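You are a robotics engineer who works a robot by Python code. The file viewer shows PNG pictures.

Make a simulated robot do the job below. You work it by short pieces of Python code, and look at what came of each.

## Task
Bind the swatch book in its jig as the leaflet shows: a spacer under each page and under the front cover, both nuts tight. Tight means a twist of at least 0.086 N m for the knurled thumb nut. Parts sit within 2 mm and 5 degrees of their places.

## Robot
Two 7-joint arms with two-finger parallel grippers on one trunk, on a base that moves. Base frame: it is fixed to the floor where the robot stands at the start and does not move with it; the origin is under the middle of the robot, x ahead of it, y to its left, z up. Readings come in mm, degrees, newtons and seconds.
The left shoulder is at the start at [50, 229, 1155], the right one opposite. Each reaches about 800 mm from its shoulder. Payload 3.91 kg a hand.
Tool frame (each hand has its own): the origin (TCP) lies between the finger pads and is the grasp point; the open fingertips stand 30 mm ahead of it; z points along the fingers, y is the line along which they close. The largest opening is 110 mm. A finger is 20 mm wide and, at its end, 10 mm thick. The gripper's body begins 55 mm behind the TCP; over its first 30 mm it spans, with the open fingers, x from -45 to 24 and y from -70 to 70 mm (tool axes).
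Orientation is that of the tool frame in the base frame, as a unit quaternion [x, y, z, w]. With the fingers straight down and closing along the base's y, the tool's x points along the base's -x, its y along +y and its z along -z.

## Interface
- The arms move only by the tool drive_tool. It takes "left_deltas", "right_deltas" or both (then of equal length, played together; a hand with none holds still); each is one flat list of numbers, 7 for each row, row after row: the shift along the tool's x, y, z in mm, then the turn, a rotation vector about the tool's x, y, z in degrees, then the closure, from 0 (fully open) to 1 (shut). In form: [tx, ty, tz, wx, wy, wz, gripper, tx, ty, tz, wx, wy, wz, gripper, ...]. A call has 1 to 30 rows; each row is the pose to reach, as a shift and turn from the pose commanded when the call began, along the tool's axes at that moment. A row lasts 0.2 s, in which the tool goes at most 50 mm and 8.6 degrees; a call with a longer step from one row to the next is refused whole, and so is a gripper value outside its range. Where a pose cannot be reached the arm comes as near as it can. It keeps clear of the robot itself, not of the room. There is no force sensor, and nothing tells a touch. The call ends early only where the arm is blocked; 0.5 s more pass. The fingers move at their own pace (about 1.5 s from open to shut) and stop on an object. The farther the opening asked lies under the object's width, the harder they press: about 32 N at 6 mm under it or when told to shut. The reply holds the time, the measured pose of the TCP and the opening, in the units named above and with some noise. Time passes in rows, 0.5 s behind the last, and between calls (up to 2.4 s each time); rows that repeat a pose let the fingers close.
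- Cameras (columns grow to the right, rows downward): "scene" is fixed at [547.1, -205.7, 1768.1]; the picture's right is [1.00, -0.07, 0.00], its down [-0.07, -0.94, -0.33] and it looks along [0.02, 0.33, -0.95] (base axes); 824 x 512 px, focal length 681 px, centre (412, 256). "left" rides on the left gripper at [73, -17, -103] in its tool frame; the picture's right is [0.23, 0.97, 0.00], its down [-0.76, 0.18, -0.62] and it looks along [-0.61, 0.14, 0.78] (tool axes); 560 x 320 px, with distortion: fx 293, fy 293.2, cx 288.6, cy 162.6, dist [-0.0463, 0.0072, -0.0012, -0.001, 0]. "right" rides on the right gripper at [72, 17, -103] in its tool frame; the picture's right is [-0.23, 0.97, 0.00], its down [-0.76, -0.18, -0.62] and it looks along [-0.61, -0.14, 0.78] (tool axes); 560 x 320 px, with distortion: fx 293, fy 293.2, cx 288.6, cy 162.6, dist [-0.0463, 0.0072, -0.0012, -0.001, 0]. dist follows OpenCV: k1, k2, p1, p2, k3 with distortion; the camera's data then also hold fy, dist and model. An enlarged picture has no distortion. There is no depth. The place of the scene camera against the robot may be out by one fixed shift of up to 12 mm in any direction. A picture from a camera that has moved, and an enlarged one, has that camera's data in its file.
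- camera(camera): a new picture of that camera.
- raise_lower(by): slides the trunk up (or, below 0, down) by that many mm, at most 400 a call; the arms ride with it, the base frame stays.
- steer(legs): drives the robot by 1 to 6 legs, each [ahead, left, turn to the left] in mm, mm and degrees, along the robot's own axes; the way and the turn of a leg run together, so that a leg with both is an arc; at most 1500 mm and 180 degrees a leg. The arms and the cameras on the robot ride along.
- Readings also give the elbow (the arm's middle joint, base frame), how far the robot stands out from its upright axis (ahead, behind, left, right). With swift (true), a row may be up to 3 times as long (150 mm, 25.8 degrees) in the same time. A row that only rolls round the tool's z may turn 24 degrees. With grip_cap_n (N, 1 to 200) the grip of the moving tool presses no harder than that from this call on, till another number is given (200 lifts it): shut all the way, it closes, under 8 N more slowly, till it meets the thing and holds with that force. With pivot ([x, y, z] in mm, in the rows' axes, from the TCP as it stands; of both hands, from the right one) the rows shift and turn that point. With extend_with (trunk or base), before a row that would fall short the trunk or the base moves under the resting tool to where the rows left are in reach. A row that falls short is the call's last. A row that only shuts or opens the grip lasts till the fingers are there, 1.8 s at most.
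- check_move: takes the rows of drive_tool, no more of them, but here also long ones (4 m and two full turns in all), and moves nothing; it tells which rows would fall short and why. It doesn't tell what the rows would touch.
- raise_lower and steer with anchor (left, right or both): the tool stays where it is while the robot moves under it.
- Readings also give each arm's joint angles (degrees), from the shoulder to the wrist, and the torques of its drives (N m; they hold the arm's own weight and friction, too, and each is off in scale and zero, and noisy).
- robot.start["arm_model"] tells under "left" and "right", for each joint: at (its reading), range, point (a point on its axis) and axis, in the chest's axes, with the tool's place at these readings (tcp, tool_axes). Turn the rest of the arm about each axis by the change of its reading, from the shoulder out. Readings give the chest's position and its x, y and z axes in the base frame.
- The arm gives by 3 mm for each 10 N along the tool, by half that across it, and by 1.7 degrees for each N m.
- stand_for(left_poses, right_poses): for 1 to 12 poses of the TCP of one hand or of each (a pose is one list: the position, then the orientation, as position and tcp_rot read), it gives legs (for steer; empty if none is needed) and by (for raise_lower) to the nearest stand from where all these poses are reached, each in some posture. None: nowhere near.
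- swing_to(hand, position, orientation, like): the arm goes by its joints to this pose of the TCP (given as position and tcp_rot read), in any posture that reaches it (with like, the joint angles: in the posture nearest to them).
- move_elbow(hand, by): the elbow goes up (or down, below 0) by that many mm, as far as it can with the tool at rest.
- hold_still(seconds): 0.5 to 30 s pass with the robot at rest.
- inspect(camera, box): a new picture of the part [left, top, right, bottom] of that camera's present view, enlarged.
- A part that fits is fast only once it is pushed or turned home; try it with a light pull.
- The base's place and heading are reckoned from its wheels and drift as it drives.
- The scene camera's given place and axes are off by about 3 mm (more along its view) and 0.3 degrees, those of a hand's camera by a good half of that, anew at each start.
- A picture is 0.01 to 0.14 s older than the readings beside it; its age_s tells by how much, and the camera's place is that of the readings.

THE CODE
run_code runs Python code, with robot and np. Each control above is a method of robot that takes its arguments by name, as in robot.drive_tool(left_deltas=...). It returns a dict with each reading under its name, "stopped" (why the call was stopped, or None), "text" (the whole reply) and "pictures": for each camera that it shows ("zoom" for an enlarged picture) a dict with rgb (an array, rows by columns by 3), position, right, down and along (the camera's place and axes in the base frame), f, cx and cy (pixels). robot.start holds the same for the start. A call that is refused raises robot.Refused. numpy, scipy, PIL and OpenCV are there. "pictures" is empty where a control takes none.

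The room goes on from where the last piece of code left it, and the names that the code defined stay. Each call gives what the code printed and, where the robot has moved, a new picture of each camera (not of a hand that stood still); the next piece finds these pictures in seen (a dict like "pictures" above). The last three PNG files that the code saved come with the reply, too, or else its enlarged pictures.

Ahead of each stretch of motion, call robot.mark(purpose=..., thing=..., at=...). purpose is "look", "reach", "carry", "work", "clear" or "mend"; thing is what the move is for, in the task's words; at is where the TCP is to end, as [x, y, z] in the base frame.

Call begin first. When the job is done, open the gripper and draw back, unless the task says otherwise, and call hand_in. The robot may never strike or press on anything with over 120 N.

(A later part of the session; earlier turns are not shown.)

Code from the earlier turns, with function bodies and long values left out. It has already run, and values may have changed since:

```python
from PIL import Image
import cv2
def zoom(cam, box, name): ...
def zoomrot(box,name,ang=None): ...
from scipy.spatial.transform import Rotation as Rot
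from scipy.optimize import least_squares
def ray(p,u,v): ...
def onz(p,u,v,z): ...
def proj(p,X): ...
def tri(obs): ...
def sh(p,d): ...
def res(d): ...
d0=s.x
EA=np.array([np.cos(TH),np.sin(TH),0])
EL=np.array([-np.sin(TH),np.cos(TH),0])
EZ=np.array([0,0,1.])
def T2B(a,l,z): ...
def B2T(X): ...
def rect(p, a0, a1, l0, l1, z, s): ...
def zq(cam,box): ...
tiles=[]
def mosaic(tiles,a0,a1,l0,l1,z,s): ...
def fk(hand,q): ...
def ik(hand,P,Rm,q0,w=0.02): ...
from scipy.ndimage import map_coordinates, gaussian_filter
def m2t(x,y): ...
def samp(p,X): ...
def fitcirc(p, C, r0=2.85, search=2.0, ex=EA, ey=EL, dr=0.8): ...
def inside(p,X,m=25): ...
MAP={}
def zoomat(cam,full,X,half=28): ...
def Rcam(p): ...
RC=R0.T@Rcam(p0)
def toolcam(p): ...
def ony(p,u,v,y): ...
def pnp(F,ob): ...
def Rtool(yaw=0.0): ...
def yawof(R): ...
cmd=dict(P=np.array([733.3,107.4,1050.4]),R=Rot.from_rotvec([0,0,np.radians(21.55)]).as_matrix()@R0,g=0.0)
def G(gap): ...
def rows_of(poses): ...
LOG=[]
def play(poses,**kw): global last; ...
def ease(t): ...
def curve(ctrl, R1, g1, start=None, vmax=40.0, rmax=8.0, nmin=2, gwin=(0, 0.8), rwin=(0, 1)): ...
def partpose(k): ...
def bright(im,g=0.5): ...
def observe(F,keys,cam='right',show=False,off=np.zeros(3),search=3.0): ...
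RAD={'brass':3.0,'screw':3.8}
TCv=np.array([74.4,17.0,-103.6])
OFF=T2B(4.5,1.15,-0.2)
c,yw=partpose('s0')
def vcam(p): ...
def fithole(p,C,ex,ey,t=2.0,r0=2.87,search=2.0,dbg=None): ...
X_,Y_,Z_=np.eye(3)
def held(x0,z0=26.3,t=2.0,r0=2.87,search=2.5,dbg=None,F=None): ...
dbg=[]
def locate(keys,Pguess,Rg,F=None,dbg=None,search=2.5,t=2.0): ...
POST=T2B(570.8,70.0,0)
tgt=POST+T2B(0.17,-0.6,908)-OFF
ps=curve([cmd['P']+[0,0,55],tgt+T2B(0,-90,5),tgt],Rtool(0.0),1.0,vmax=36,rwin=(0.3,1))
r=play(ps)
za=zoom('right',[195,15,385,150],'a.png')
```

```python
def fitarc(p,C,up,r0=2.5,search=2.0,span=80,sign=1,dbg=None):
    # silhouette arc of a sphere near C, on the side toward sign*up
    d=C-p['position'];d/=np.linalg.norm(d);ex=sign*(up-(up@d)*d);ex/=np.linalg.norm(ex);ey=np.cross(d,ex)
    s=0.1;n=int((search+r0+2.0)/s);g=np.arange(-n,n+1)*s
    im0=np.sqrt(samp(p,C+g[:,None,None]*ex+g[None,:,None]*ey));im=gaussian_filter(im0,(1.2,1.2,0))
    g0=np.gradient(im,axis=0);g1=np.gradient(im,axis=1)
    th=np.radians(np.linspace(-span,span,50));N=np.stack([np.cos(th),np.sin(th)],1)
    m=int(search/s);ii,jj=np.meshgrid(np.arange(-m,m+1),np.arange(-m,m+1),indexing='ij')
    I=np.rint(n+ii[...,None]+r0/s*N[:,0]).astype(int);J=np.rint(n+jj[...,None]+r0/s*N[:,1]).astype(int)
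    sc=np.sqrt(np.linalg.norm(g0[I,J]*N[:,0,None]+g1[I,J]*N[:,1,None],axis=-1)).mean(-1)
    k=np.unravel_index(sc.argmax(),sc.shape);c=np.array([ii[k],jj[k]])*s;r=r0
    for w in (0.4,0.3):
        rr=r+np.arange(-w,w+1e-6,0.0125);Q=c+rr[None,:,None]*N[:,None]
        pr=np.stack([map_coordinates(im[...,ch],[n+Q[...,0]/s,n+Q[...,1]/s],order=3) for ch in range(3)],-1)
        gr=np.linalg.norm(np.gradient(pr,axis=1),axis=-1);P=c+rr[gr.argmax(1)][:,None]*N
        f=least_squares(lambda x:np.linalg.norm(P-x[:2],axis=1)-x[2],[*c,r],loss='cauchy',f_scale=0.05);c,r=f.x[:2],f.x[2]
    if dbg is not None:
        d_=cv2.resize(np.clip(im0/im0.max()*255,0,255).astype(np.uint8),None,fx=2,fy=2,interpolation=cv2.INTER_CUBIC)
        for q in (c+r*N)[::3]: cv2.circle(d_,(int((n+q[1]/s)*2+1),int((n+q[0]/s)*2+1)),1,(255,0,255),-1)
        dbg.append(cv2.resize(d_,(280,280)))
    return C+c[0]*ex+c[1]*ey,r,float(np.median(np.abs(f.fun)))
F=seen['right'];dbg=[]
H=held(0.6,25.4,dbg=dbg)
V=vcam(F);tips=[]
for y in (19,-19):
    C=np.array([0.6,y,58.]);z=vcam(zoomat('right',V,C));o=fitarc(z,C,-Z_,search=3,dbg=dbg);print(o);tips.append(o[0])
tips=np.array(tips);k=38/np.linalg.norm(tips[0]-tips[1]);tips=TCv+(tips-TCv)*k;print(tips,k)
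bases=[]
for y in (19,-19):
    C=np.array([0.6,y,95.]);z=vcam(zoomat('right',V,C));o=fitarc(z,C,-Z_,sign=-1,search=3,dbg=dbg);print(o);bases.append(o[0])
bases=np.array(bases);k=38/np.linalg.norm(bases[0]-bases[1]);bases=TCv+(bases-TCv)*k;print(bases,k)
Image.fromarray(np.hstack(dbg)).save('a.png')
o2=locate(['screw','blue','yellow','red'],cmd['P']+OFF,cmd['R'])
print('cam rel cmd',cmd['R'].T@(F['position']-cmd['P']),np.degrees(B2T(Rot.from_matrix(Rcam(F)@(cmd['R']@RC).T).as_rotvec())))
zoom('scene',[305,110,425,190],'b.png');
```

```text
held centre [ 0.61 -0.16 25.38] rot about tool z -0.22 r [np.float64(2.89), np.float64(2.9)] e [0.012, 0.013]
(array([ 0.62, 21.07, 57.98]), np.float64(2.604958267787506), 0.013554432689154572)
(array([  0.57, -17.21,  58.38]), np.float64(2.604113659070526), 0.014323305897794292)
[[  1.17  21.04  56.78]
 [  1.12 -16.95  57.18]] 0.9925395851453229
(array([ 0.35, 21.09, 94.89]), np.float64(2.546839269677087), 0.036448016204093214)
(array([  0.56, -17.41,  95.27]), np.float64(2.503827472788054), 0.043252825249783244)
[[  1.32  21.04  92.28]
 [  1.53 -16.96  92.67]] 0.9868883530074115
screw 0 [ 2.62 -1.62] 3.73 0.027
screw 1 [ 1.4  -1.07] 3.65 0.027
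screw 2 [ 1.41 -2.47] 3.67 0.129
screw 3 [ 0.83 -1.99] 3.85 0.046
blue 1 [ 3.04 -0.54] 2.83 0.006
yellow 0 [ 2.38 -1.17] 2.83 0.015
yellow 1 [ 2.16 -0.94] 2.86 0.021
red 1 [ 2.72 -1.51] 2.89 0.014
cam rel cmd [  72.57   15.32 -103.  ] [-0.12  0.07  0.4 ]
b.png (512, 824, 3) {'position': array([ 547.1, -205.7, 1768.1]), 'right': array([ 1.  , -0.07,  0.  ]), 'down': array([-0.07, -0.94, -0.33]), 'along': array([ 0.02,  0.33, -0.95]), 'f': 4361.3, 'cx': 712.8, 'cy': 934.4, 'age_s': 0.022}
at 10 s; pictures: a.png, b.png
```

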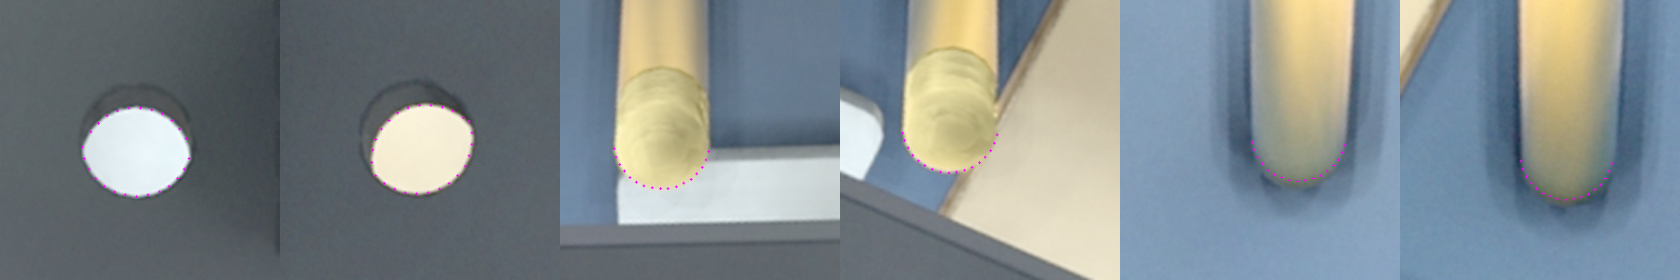

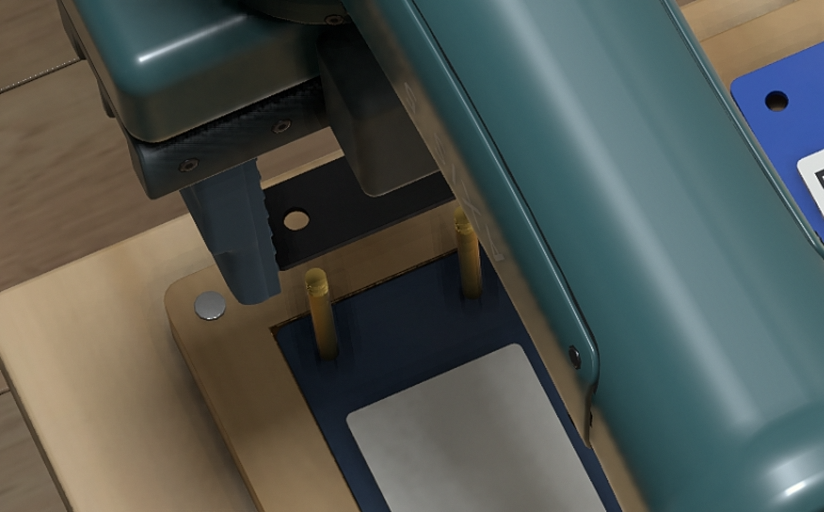

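```python
def Rmeas(F): return Rcam(F)@RC.T
def wcam(p,P,R):
    q=dict(p);q['position']=P+R@TCv;q['right'],q['down'],q['along']=(R@RC).T;return q
def pair_on_level(o,pts,D):
    # two points seen from o, known to be level and D apart
    d=np.array([(p-o)/(o-p)[2] for p in pts]);return o+d*D/np.linalg.norm(d[0]-d[1])
SCR=np.array([T2B(611,93.3,814),T2B(531,93.3,814)])
def see_screws(F,Pg,R,verbose=False):
    W=wcam(F,Pg,R);pts=[]
    for X in SCR:
        z=wcam(zoomat('right',W,X),Pg,R);C,r_,e,_=fitcirc(z,X,r0=3.65,search=4.0,dr=0.4);pts.append(C)
        if verbose or e>0.07 or abs(r_-3.65)>0.15: print('screw',B2T(C-X),round(r_,2),round(e,3))
    return pair_on_level(W['position'],pts,80.0)
def frame2(pp):
    e=pp[0]-pp[1];e/=np.linalg.norm(e);return pp.mean(0),np.stack([e,np.cross(EZ,e),EZ],1)
R=Rmeas(F);Pg=cmd['P']+OFF
out=[]
for i in range(3):
    s_=see_screws(F,Pg,R,True);o_,E=frame2(s_)
    tp=[]
    for y in (21,-17):
        C=np.array([1.1,y,57.]);z=vcam(zoomat('right',V,C,half=26+i));tp.append(Pg+R@fitarc(z,C,-Z_,r0=2.58,search=1)[0])
    tp=pair_on_level(Pg+R@TCv,tp,38.0);out.append((tp-o_)@E);print(B2T(s_),out[-1])
TIPS=np.mean(out,0);print(TIPS)
```

```text
screw [ 2.1 -0.1  0. ] 3.69 0.028
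screw [ 1.63 -0.2   0.  ] 3.6 0.024
[[612.95  93.49 815.15]
 [532.95  93.4  815.15]] [[ 18.97 -23.02  35.75]
 [-19.03 -23.1   35.75]]
screw [ 2.09 -0.1   0.  ] 3.69 0.031
screw [ 1.63 -0.2   0.  ] 3.6 0.027
[[612.95  93.49 815.14]
 [532.95  93.4  815.14]] [[ 18.96 -23.11  35.51]
 [-19.04 -23.18  35.51]]
screw [ 2.09 -0.1   0.  ] 3.69 0.032
screw [ 1.63 -0.2   0.  ] 3.6 0.026
[[612.95  93.49 815.14]
 [532.95  93.39 815.14]] [[ 18.97 -23.    35.77]
 [-19.03 -23.09  35.77]]
[[ 18.97 -23.04  35.68]
 [-19.03 -23.12  35.68]]
at 10 s; pictures: 127_zoom.png, 128_zoom.png, 129_zoom.png
```

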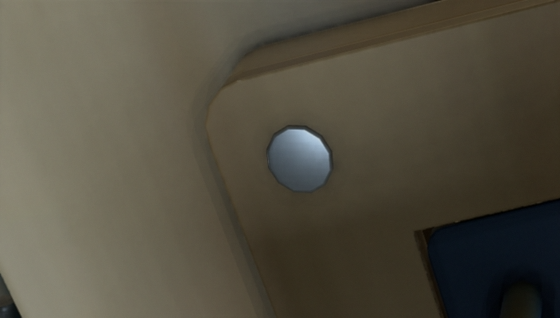

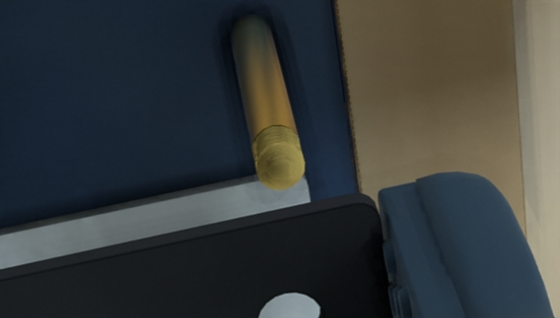

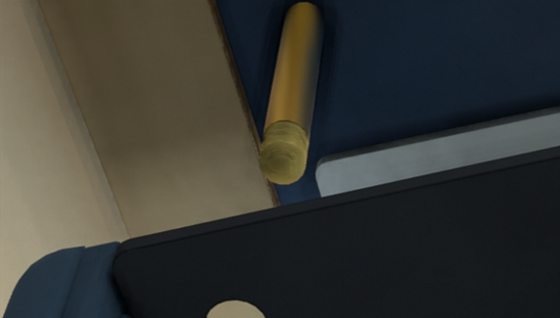

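```python
TIPS=np.array([[19,-23.05,35.7],[-19,-23.08,35.7]])
AIMS=[]
def aim(H,F=None):
    F=F or robot.camera(camera='right')['pictures']['right']
    R=Rmeas(F);Pg=F['position']-R@np.array([72,17,-103.])+OFF
    o_,E=frame2(see_screws(F,Pg,R));tp=o_+TIPS@E.T
    h=Pg+H@R.T
    d=tp.mean(0)-h.mean(0);a=tp[0]-tp[1];b=h[0]-h[1]
    dyaw=np.degrees(np.arcsin(np.cross(b,a)[2]/38/38))
    tcp=Pg-o_+SCR.mean(0)   # TCP in the jig's frame
    print('tips-holes (ahead,left,z)',B2T(d),'dyaw',round(dyaw,2),'tcp-cmd',B2T(tcp-cmd['P']),'rot',np.degrees(B2T(Rot.from_matrix(R@cmd['R'].T).as_rotvec())))
    AIMS.append((B2T(cmd['P']),B2T(tcp-cmd['P']),dyaw))
    return d,dyaw
def shifted(d,dyaw,H):
    # commanded pose that shifts the holes by d and turns them by dyaw about their middle
    Rz=Rot.from_rotvec([0,0,np.radians(dyaw)]).as_matrix();c=cmd['R']@H.mean(0)
    return cmd['P']+d+c-Rz@c,Rz@cmd['R']
d,dy=aim(H)
P1,R1=shifted(d+[0,0,6.3],dy,H)
robot.mark(purpose='carry',thing='spacer',at=P1.tolist())
r=play(curve([P1+[0,0,12],P1],R1,1.0,vmax=10))
H=held(0.6,25.4);d,dy=aim(H)
za=zoom('right',[215,60,365,145],'a.png');Image.fromarray(bright(za['rgb'],0.7)).resize((1120,636)).save('a.png')
```

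```text
tips-holes (ahead,left,z) [  2.2    0.42 -31.75] dyaw -0.5 tcp-cmd [ 2.55  1.01 -1.36] rot [-0.12  0.07  0.4 ]
t 11.6 cmd [568.66  68.67 882.75] err [-0.91 -0.81 -0.45] rot [-0.06  0.1   0.25] gap 55.8 stop None
held centre [ 0.6  -0.17 25.38] rot about tool z -0.21 r [np.float64(2.87), np.float64(2.88)] e [0.012, 0.012]
tips-holes (ahead,left,z) [-0.24  0.24 -6.85] dyaw -0.07 tcp-cmd [ 2.76  0.78 -0.82] rot [-0.11  0.05  0.39]
a.png (318, 560, 3) {'position': array([491.1, 347.2, 985.1]), 'right': array([ 0.99,  0.14, -0.  ]), 'down': array([ 0.11, -0.77,  0.62]), 'along': array([ 0.09, -0.62, -0.78]), 'f': 1084.9, 'cx': 274.3, 'cy': 382.9, 'age_s': 0.038}
at 12 s; pictures: scene, right, a.png
```

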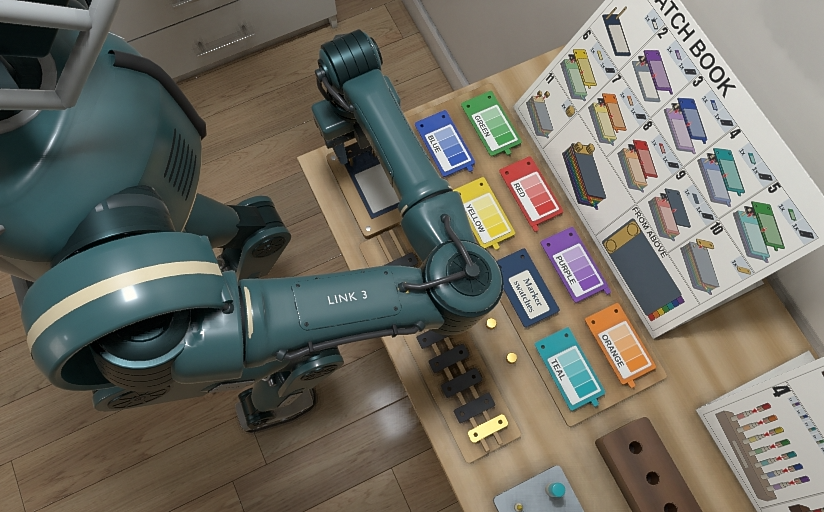

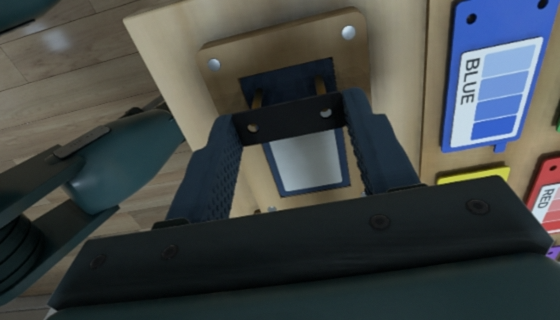

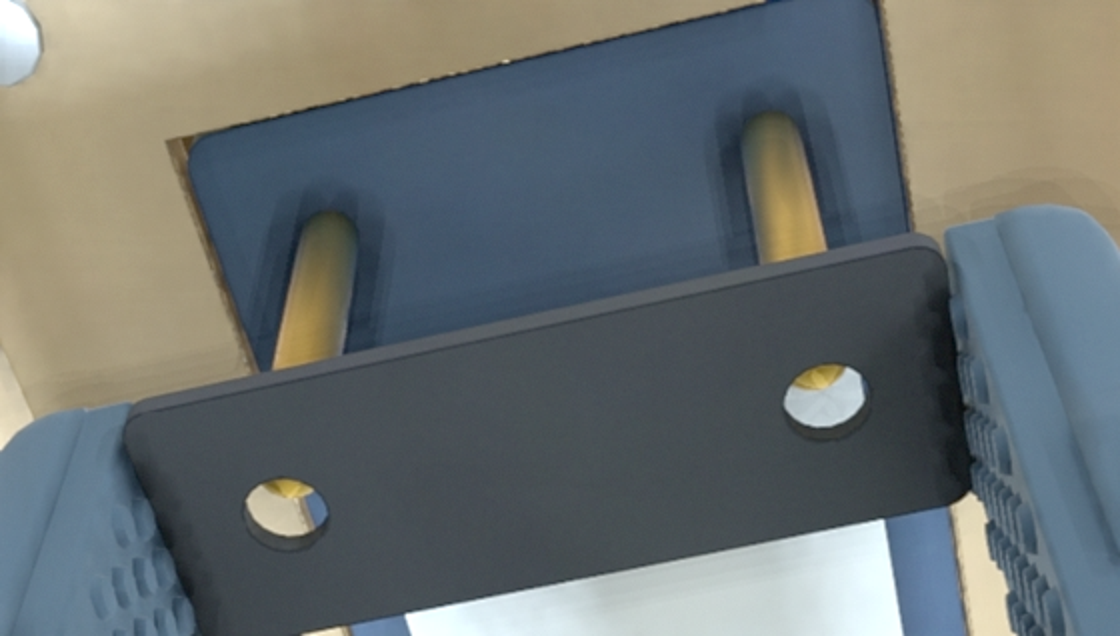

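```python
P1,R1=shifted(d*[1,1,0],dy,H);P2=P1.copy();P2[2]=845.2
robot.mark(purpose='carry',thing='spacer',at=P2.tolist())
def downposts(P1,R1,zend,g=1.0):
    z0=P1[2];zs=[];z=z0
    for st in [2.5,3,4,6,8,8,8,8,8]:
        if z-st<zend+1.5: break
        z-=st;zs.append(z)
    if z-zend>5: zs.append(zend+(z-zend)*0.35)
    zs.append(zend)
    return [(np.array([P1[0],P1[1],z]),R1,g) for z in zs]
r=play(downposts(P1,R1,845.2))
d,dy=aim(H)
za=zoom('right',[215,60,365,145],'a.png');Image.fromarray(bright(za['rgb'],0.7)).resize((1120,636)).save('a.png')
```

```text
t 13.4 cmd [568.43  68.91 845.2 ] err [-0.52  1.26  0.6 ] rot [ 0.    0.   -0.25] gap 55.8 stop None
tips-holes (ahead,left,z) [-0.72 -0.19 29.07] dyaw 0.52 tcp-cmd [3.46 0.97 0.81] rot [-0.12 -0.01 -0.1 ]
a.png (318, 560, 3) {'position': array([492.1, 346. , 949.8]), 'right': array([0.99, 0.13, 0.  ]), 'down': array([ 0.11, -0.77,  0.62]), 'along': array([ 0.08, -0.62, -0.78]), 'f': 1084.9, 'cx': 274.3, 'cy': 382.9, 'age_s': 0.041}
at 13 s; pictures: scene, right, a.png
```

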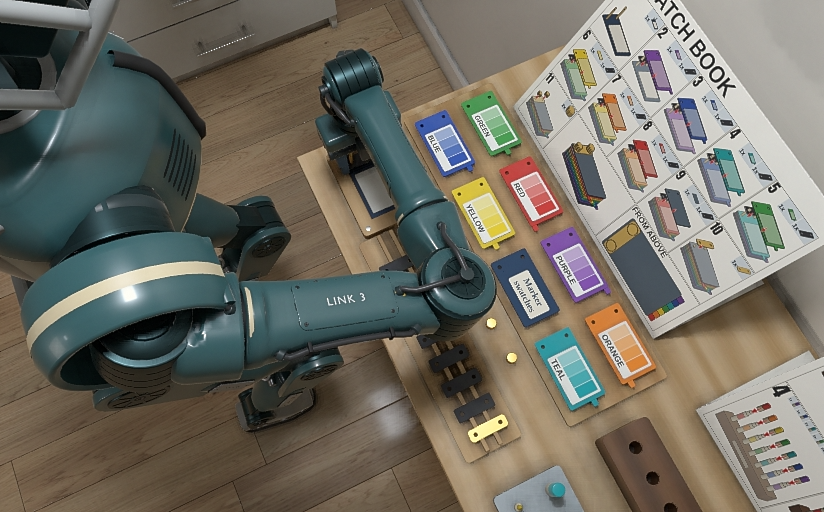

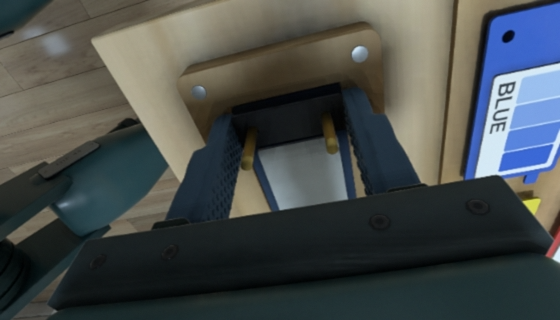

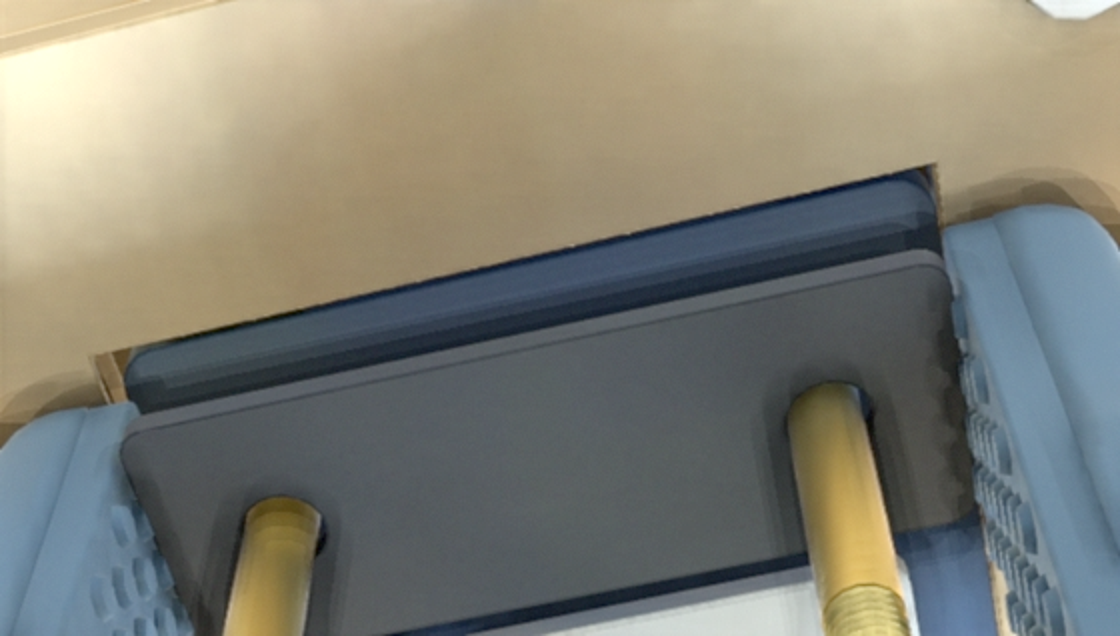

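```python
def xoff(k): return 0.0 if k in ('brass',) or k[0]=='s' else 9.0
def thing(k): return 'spacer' if k[0]=='s' else {'brass':'brass strip','cover':'front cover'}.get(k,k+' page')
def hoverpose(k,z=860):
    c,yw=partpose(k);R=Rtool(yw)
    return T2B(c[0],c[1],z)-R[:,0]*xoff(k)-OFF,R
def release_and_reach(k,prev):
    P0,R0_=cmd['P'].copy(),cmd['R'].copy()
    tgt,R=hoverpose(k)
    robot.mark(purpose='clear',thing=thing(prev),at=P0.tolist())
    play([(P0,R0_,G(69))])
    robot.mark(purpose='reach',thing=thing(k),at=tgt.tolist())
    top=np.array([P0[0],P0[1],935.]);top2=np.array([tgt[0],tgt[1],915.])
    ps=curve([top,top,top2,tgt],R,G(71 if k=='cover' else 69),vmax=46,rwin=(0.3,1))
    for P,_,_ in ps:   # fingertips must be above the posts before the hand leaves sideways
        t=B2T(P-P0)
        assert not(abs(t[0])>6 and abs(t[1])<40 and P[2]<889),B2T(P)
    return play(ps)
def sight(k,F=None,dbg=None):
    F=F or robot.camera(camera='right')['pictures']['right']
    R=Rmeas(F);Pg=F['position']-R@np.array([72,17,-103.])+OFF;W=wcam(F,Pg,R);pts=[]
    for X in MAP[k]:
        z=wcam(zoomat('right',W,X),Pg,R);C,r_,e=fithole(z,X,EA,EL,THK.get(k,2.0),RAD.get(k,2.87),3.5,dbg);pts.append(C)
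        if e>0.05 or abs(r_-RAD.get(k,2.87))>0.12: print('hole?',B2T(C-X),r_,e)
    h=pair_on_level(W['position'],pts,38.0);c=h.mean(0);a=B2T(h[0]-h[1]);yw=np.degrees(np.arctan2(a[1],a[0]))
    print(k,'holes from TCP',B2T(c-Pg),'yaw',round(yw,2),'hand yaw',round(yawof(R),2),'vs map',B2T(c-MAP[k].mean(0)))
    return c-Pg,yw-yawof(R)
THK={'cover':2.6,'brass':1.6}
r=release_and_reach('purple','s0');print(r['right_joint angles'])
dbg=[];v,dy=sight('purple',dbg=dbg);Image.fromarray(np.hstack(dbg)).save('a.png')
zoom('scene',[320,125,410,185],'b.png');
za=zoom('right',[205,45,385,150],'c.png');Image.fromarray(bright(za['rgb'],0.7)).resize((1120,636)).save('c.png')
```

```text
t 14.0 cmd [568.43  68.91 845.2 ] err [-0.48  0.27  0.2 ] rot [ 0.06 -0.1  -0.25] gap 68.3 stop None
t 17.0 cmd [ 775.15 -185.06  860.2 ] err [-0.65  1.99 -0.4 ] rot [ 0.06 -0.09 -0.18] gap 68.3 stop None
[73.9, 36.5, -82.3, 71.3, -101.6, 84.0, -55.4]
purple holes from TCP [  2.01   9.36 -47.88] yaw 0.02 hand yaw -0.05 vs map [0.84 0.82 0.87]
b.png (512, 824, 3) {'position': array([ 547.1, -205.7, 1768.1]), 'right': array([ 1.  , -0.07,  0.  ]), 'down': array([-0.07, -0.94, -0.33]), 'along': array([ 0.02,  0.33, -0.95]), 'f': 5815.0, 'cx': 813.1, 'cy': 1117.9, 'age_s': 0.049}
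c.png (318, 560, 3) {'position': array([776.9, 186.7, 963.8]), 'right': array([ 0.99,  0.15, -0.  ]), 'down': array([ 0.11, -0.77,  0.62]), 'along': array([ 0.09, -0.62, -0.78]), 'f': 877.9, 'cx': 259.9, 'cy': 355.8, 'age_s': 0.046}
at 17 s; pictures: scene, right, a.png, b.png, c.png
```

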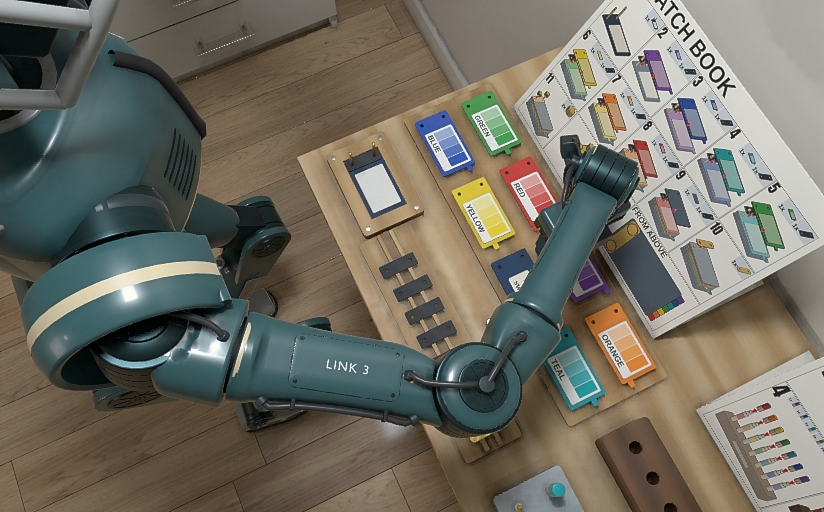

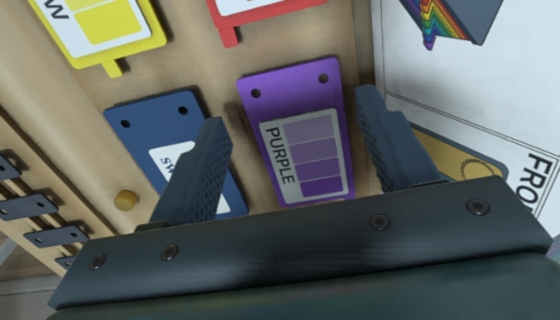

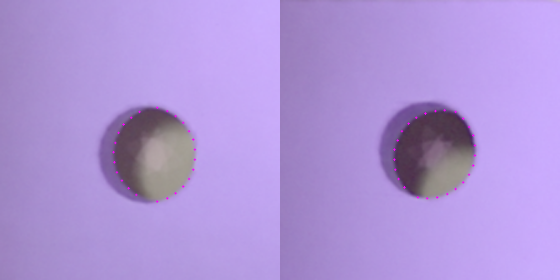

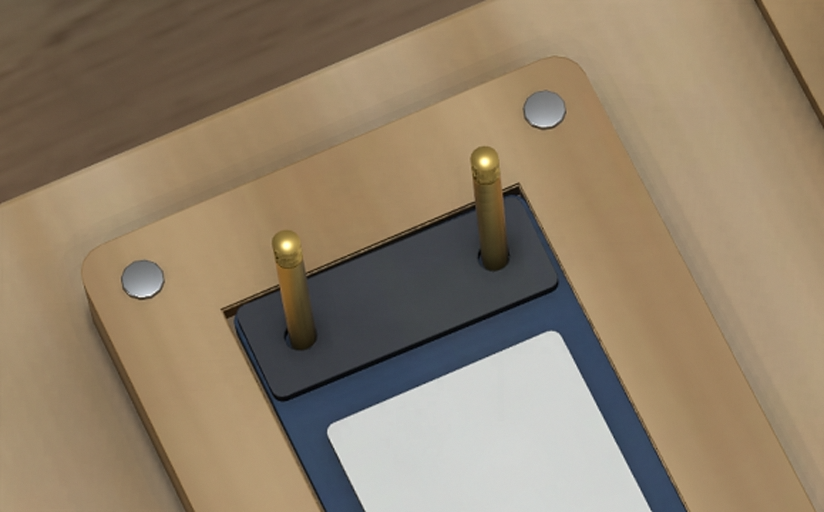

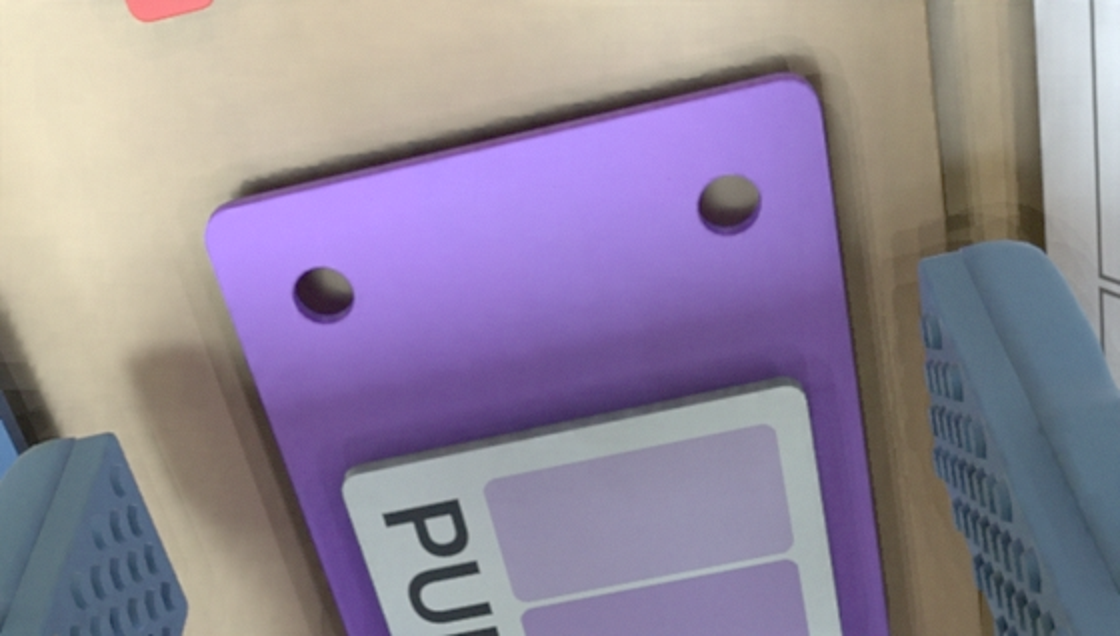

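```python
def grasp(k,v,dy,ztop=25.9,force=24):
    R=Rot.from_rotvec([0,0,np.radians(dy)]).as_matrix()@cmd['R']
    tgt=cmd['P']+v-R[:,0]*xoff(k)+[0,0,ztop]
    robot.mark(purpose='reach',thing=thing(k),at=tgt.tolist())
    ps=curve([tgt+[0,0,12],tgt],R,cmd['g'],vmax=11)+[(tgt,R,1.0)]
    r=play(ps,grip_cap_n=force)
    assert 54.5<r['right_finger_gap']<59,r['right_finger_gap']
    return held(xoff(k),ztop,THK.get(k,2.0),RAD.get(k,2.87))
JOFF=T2B(2.8,0.85,-0.9);TIPC=T2B(571,70.24,849.7)
def carry(k,H,clear=7.6):
    d=H[0]-H[1];rz=np.degrees(np.arctan2(-d[0],d[1]))
    R=Rtool(-0.28+rz)
    tgt=TIPC+[0,0,clear+THK.get(k,2.0)-2]-R@H.mean(0)-JOFF
    P0=cmd['P'].copy();robot.mark(purpose='carry',thing=thing(k),at=tgt.tolist())
    a=np.array([P0[0],P0[1],915.]);b=np.array([tgt[0],tgt[1],925.])
    ps=curve([a,a,b,b,tgt],R,1.0,vmax=44,rwin=(0.2,0.9))
    for P,_,_ in ps:
        t=B2T(P-tgt)
        assert not(np.hypot(t[0],t[1])>4 and abs(t[0])<70 and abs(t[1])<40 and P[2]<890),B2T(P)
    return play(ps)
H=grasp('purple',v,dy)
r=carry('purple',H)
H=held(*H.mean(0)[[0,2]]);d,dy=aim(H)
za=zoom('right',[195,20,385,150],'a.png');Image.fromarray(bright(za['rgb'],0.7)).resize((1120,636)).save('a.png')
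zoom('scene',[305,110,465,230],'b.png');
```

```text
t 19.0 cmd [ 777.18 -184.7   838.22] err [-1.71  0.28 -0.02] rot [-0.06  0.09  0.32] gap 55.4 stop None
held centre [ 9.09 -0.09 25.54] rot about tool z 0.58 r [np.float64(2.83), np.float64(2.81)] e [0.012, 0.01]
t 22.2 cmd [568.34  60.3  883.74] err [-3.15  1.37  0.06] rot [0.   0.   0.12] gap 55.3 stop None
held centre [ 9.16 -0.14 25.17] rot about tool z 0.38 r [np.float64(2.71), np.float64(2.69)] e [0.051, 0.038]
tips-holes (ahead,left,z) [ 0.94 -0.86 -8.86] dyaw 0.17 tcp-cmd [2.04 1.69 0.01] rot [-0.12  0.15  0.09]
a.png (318, 560, 3) {'position': array([491.9, 338.6, 986.4]), 'right': array([ 0.99,  0.15, -0.  ]), 'down': array([ 0.12, -0.77,  0.62]), 'along': array([ 0.09, -0.62, -0.78]), 'f': 706.8, 'cx': 275.9, 'cy': 348.5, 'age_s': 0.021}
b.png (512, 824, 3) {'position': array([ 547.1, -205.7, 1768.1]), 'right': array([ 1.  , -0.07,  0.  ]), 'down': array([-0.07, -0.94, -0.33]), 'along': array([ 0.02,  0.33, -0.95]), 'f': 2907.5, 'cx': 527.2, 'cy': 622.9, 'age_s': 0.023}
at 22 s; pictures: scene, right, a.png, b.png
```

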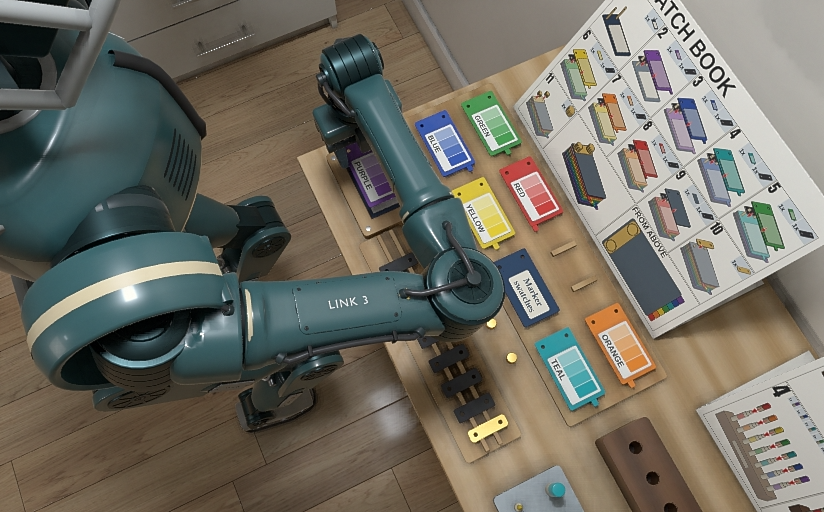

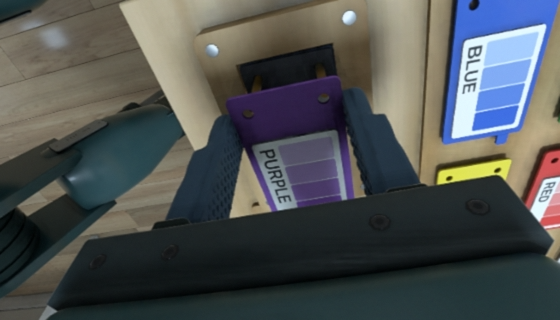

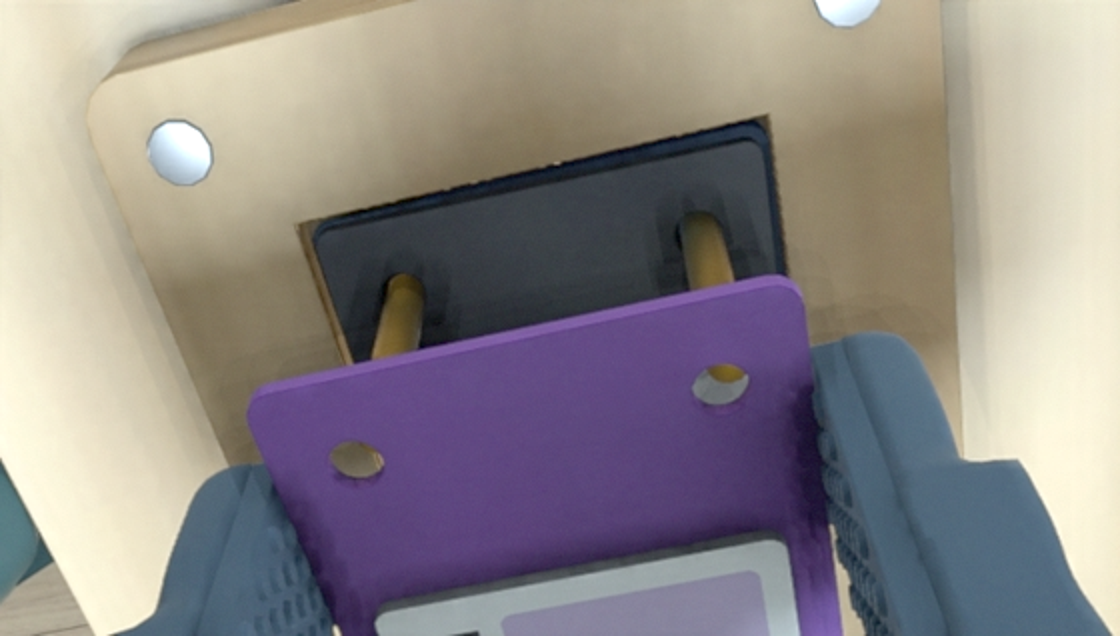

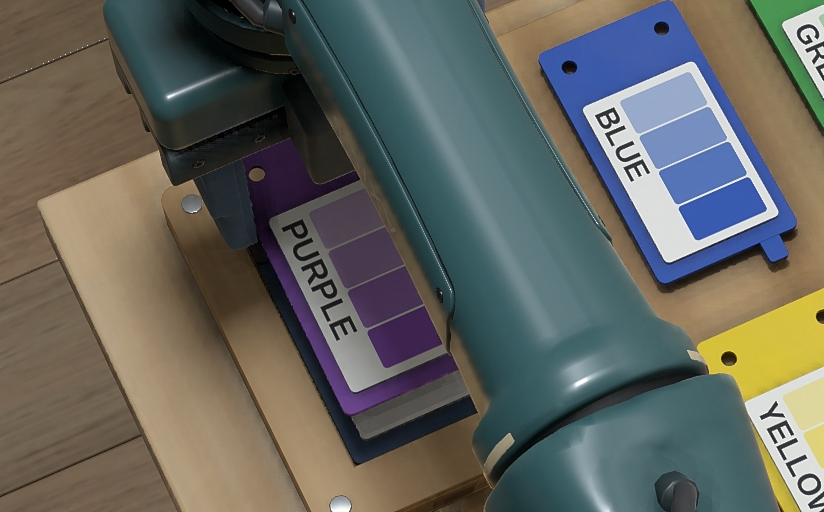

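```python
zb=sh(zq('scene',[335,135,425,205]),d0);Image.fromarray(bright(zb['rgb'],0.7)).save('b.png')
F=robot.camera(camera='right')['pictures']['right'];R=Rmeas(F)
tcp=cmd['P']+T2B(*AIMS[-1][1])
# model points of the page, from the middle of its holes (tool x back, y across)
mod=np.array([[0,-19,0],[-94.2,-28,0],[-17.3,-23,-2],[-87.5,-23,-2],[9.8,-28,0],[-17.3,23,-2]])
im=bright(zb['rgb'],0.7).copy()
for pitch,col in ((0,(255,0,0)),(3,(0,255,0)),(6,(0,255,255))):
    Pm=tcp+(H.mean(0)+Rot.from_rotvec([0,np.radians(pitch),0]).apply(mod))@R.T
    for u,v in proj(zb,Pm): cv2.circle(im,(int(u),int(v)),2,col,-1)
Image.fromarray(im).save('b.png')
zz=vcam(zq('right',[215,70,375,210]));im=bright(zz['rgb'],0.7).copy();im=cv2.resize(im,None,fx=2,fy=2)
mod2=np.array([[x,y,z] for x in (9.8,0,-17.3,-35,-55) for y,z in ((28,0),(-28,0),(23,-2),(-23,-2))])
for pitch,col in ((0,(255,0,0)),(3,(0,255,0)),(6,(0,255,255))):
    for u,v in proj(zz,H.mean(0)+Rot.from_rotvec([0,np.radians(pitch),0]).apply(mod2)): cv2.circle(im,(int(2*u),int(2*v)),1,col,-1)
Image.fromarray(im).save('a.png')
dbg=[];held(9.1,25.3,dbg=dbg);Image.fromarray(np.hstack(dbg)).save('c.png')
```

```text
held centre [ 9.15 -0.14 25.17] rot about tool z 0.38 r [np.float64(2.72), np.float64(2.69)] e [0.049, 0.035]
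at 22 s; pictures: b.png, a.png, c.png
```

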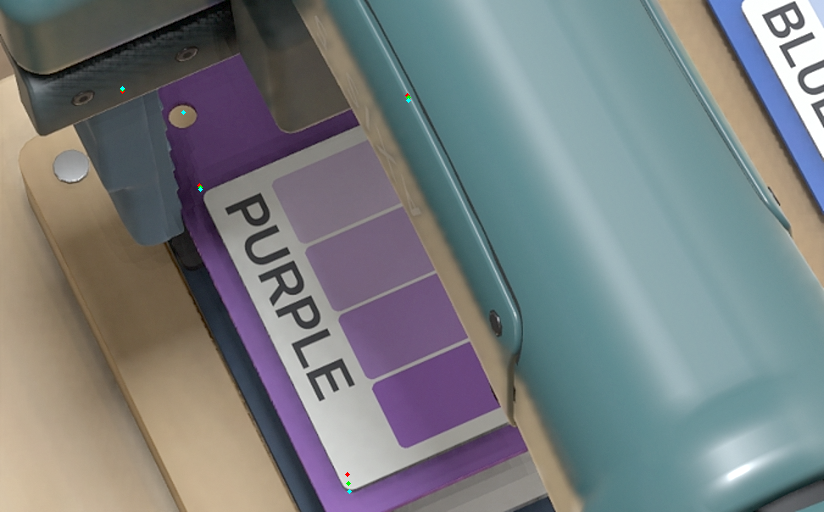

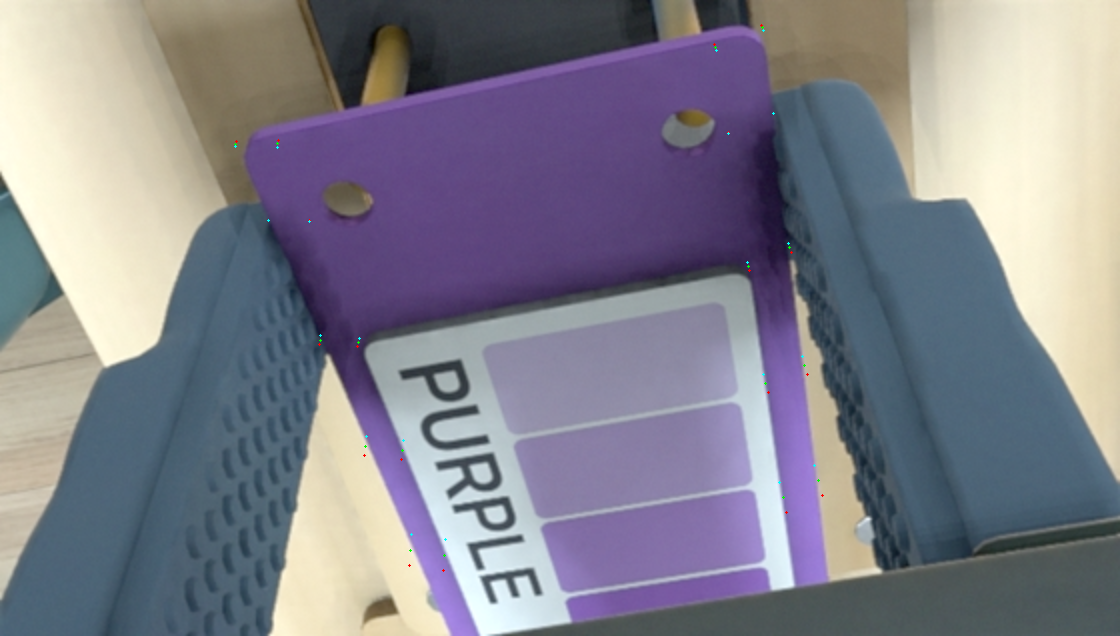

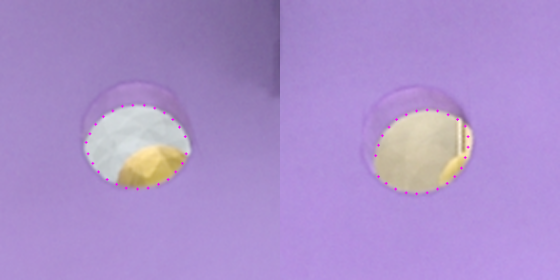

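```python
from scipy.optimize import minimize
LABZ={'cover':812.7}
def template(k):
    c,yw=partpose(k);z=LABZ.get(k,814.0)
    xs=np.arange(-62,-21,0.4);ys=np.arange(-20,20.1,0.4) if k!='cover' else np.arange(-15,15.1,0.4)
    if k=='cover': xs=np.arange(-62,-18,0.4)
    g=np.stack(np.meshgrid(xs,ys,indexing='ij'),-1)
    R=Rtool(yw);X=T2B(c[0],c[1],z)+g[...,:1]*R[:,0]+g[...,1:]*R[:,1]
    Xc=X.reshape(-1,3).mean(0)
    best=max(tiles,key=lambda p:inside(p,X[0,0],3)+inside(p,X[-1,-1],3)+inside(p,X[0,-1],3)+inside(p,X[-1,0],3))
    return g,samp(best,X).mean(-1),(0 if k=='cover' else -2.0)
def pitch_of(k,H,show=False):
    g,T,dz=template(k);zz=vcam(zq('right',[215,70,375,210]))
    def hp(a): a=np.log(a+10);a=gaussian_filter(a,1.0)-gaussian_filter(a,8);return (a-a.mean())/a.std()
    T_=hp(T);c=H.mean(0);d=H[0]-H[1];rz=np.arctan2(-d[0],d[1])
    M3=np.concatenate([g,np.full(g.shape[:2]+(1,),dz)],-1)
    def sc(x):
        Rm=Rot.from_rotvec([0,0,rz+np.radians(x[2])]).as_matrix()@Rot.from_rotvec([0,np.radians(x[0]),0]).as_matrix()
        return -(hp(samp(zz,c+[0,x[1],0]+M3@Rm.T).mean(-1))*T_).mean()
    ps_=np.arange(-4,16,1.0);p0=ps_[np.argmin([sc([p,0,0]) for p in ps_])]
    f=minimize(sc,[p0,0,0],method='Nelder-Mead',options=dict(xatol=0.02,fatol=1e-4,initial_simplex=np.array([[p0,0,0],[p0+.5,0,0],[p0,.3,0],[p0,0,.3]])))
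    print('pitch (tail down)',round(f.x[0],2),'dy',round(f.x[1],2),'drz',round(f.x[2],2),'match',round(-f.fun,2));return f.x[0]
pt=pitch_of('purple',H)
```

```text
pitch (tail down) 4.37 dy 0.02 drz -0.18 match 0.99
at 22 s; pictures: 176_zoom.png
```

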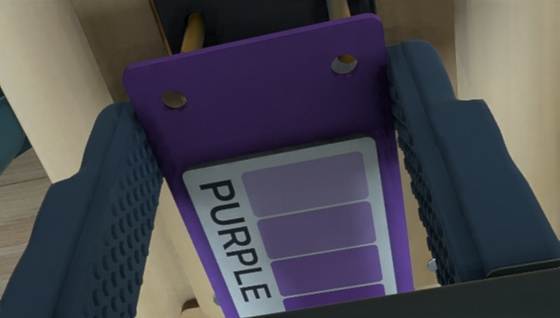

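```python
def shifted(d,dyaw,H,pitch=0.):
    Rz=Rot.from_rotvec([0,0,np.radians(dyaw)]).as_matrix();c=H.mean(0)
    Rn=Rz@cmd['R']@Rot.from_rotvec([0,np.radians(-pitch),0]).as_matrix()
    return cmd['P']+d+cmd['R']@c-Rn@c,Rn
P1,R1=shifted(d+[0,0,6.0],dy,H,pt);print(B2T(R1[:,0]))
robot.mark(purpose='carry',thing='purple page',at=P1.tolist())
r=play(curve([P1],R1,1.0,nmin=3))
H=held(*H.mean(0)[[0,2]]);pt=pitch_of('purple',H);d,dy=aim(H)
za=zoom('right',[195,20,385,150],'a.png');Image.fromarray(bright(za['rgb'],0.7)).resize((1120,636)).save('a.png')
```

```text
[-0.01  1.   -0.08]
t 23.2 cmd [569.29  61.38 881.5 ] err [-0.03  1.04 -0.3 ] rot [ 0.04 -0.16 -0.27] gap 55.3 stop None
held centre [ 9.15 -0.12 25.17] rot about tool z 0.34 r [np.float64(2.7), np.float64(2.68)] e [0.039, 0.047]
pitch (tail down) 4.34 dy 0.09 drz -0.02 match 0.99
tips-holes (ahead,left,z) [-2.08  0.36 -5.42] dyaw 0.09 tcp-cmd [ 3.86  1.35 -0.58] rot [-0.13 -0.23 -0.13]
a.png (318, 560, 3) {'position': array([491.7, 347.5, 978.9]), 'right': array([0.99, 0.15, 0.02]), 'down': array([ 0.1 , -0.73,  0.68]), 'along': array([ 0.12, -0.67, -0.73]), 'f': 706.8, 'cx': 275.9, 'cy': 348.5, 'age_s': 0.022}
at 23 s; pictures: scene, right, a.png
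```

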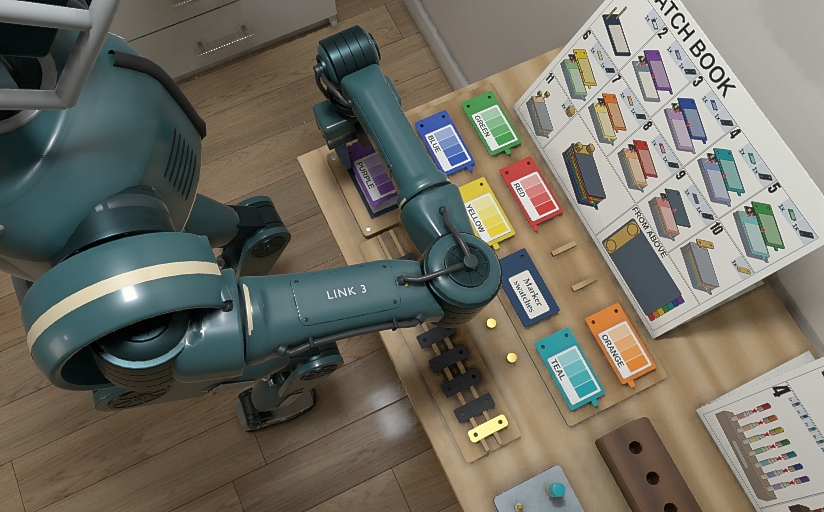

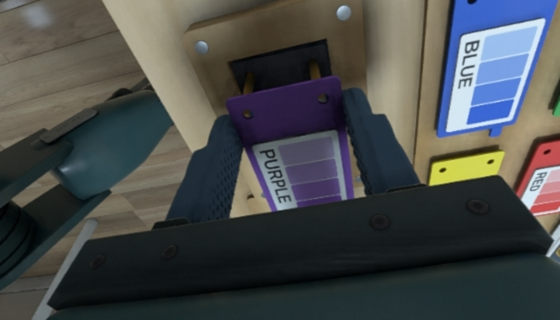

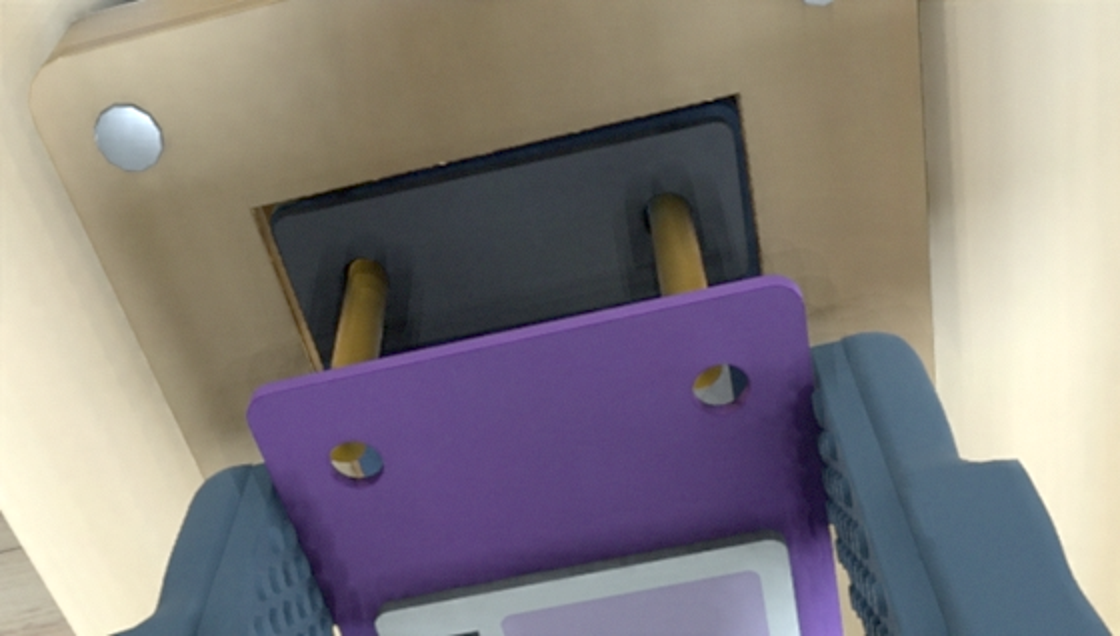

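```python
P1,R1=shifted(d*[1,1,0],dy,H)
robot.mark(purpose='carry',thing='purple page',at=P1.tolist())
r=play(curve([P1],R1,1.0,nmin=2))
d,dy=aim(H)
for c_,r_ in LOG: print(r_['time_s'],r_['right_joint angles'],r_['right_joint torques'],r_['chest position'])
```

```text
t 24.0 cmd [567.23  61.74 881.5 ] err [-1.84  1.79  0.8 ] rot [ 0.05 -0.16 -0.3 ] gap 55.3 stop None
tips-holes (ahead,left,z) [ 0.56 -0.08 -5.83] dyaw 0.12 tcp-cmd [ 3.29  1.45 -0.16] rot [-0.18 -0.11 -0.35]
5.7 [69.6, 43.4, -87.0, 125.8, -108.4, 89.7, -8.5] [10.27, 0.21, 7.78, 1.85, -0.03, 0.12, 0.07] [179.2, 135.3, 1155.6]
8.4 [65.6, 43.2, -90.0, 124.0, -114.1, 86.2, -9.2] [10.09, 0.92, 7.33, 2.65, -0.06, 0.01, 0.11] [179.2, 135.3, 1155.6]
10.5 [74.3, 15.3, -85.4, 109.2, -104.2, 95.4, 2.4] [11.82, -1.04, 8.65, 1.91, -0.11, -0.07, 0.05] [179.2, 135.2, 1155.9]
11.6 [72.1, 15.4, -87.6, 107.6, -107.0, 93.0, 1.6] [12.12, -1.16, 8.47, 2.08, -0.13, -0.09, 0.14] [179.2, 135.3, 1155.9]
13.4 [69.0, 15.2, -90.6, 105.2, -111.1, 89.5, 0.8] [10.63, -2.21, 6.84, 1.42, -0.23, -0.15, 0.1] [178.9, 135.0, 1156.0]
14.0 [69.1, 15.3, -90.5, 105.1, -111.2, 89.4, 0.7] [9.43, -2.44, 5.87, 2.31, 0.32, -0.27, 0.05] [179.0, 135.1, 1155.9]
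17.0 [73.9, 36.5, -82.3, 71.3, -101.6, 84.0, -55.4] [14.99, 1.11, 7.89, 1.73, -0.11, -0.07, 0.1] [179.2, 135.3, 1155.9]
19.0 [72.1, 35.2, -82.9, 68.7, -102.5, 81.7, -56.8] [15.25, 0.95, 7.93, 1.03, -0.09, -0.05, 0.06] [179.2, 135.3, 1155.9]
22.2 [71.8, 16.7, -87.0, 109.1, -107.2, 93.5, 1.1] [11.86, -1.64, 8.55, 1.94, -0.09, -0.04, 0.04] [179.2, 135.3, 1155.9]
23.2 [72.9, 14.0, -88.5, 106.3, -106.8, 96.5, 1.5] [12.92, -2.69, 8.45, 2.05, -0.07, 0.17, 0.09] [179.2, 135.2, 1155.9]
24.0 [72.8, 14.0, -88.5, 106.8, -106.8, 96.6, 2.0] [12.01, -1.2, 8.46, 1.68, 0.0, 0.05, 0.03] [179.1, 135.2, 1155.9]
at 24 s; pictures: scene, 189_zoom.png, 190_zoom.png
```

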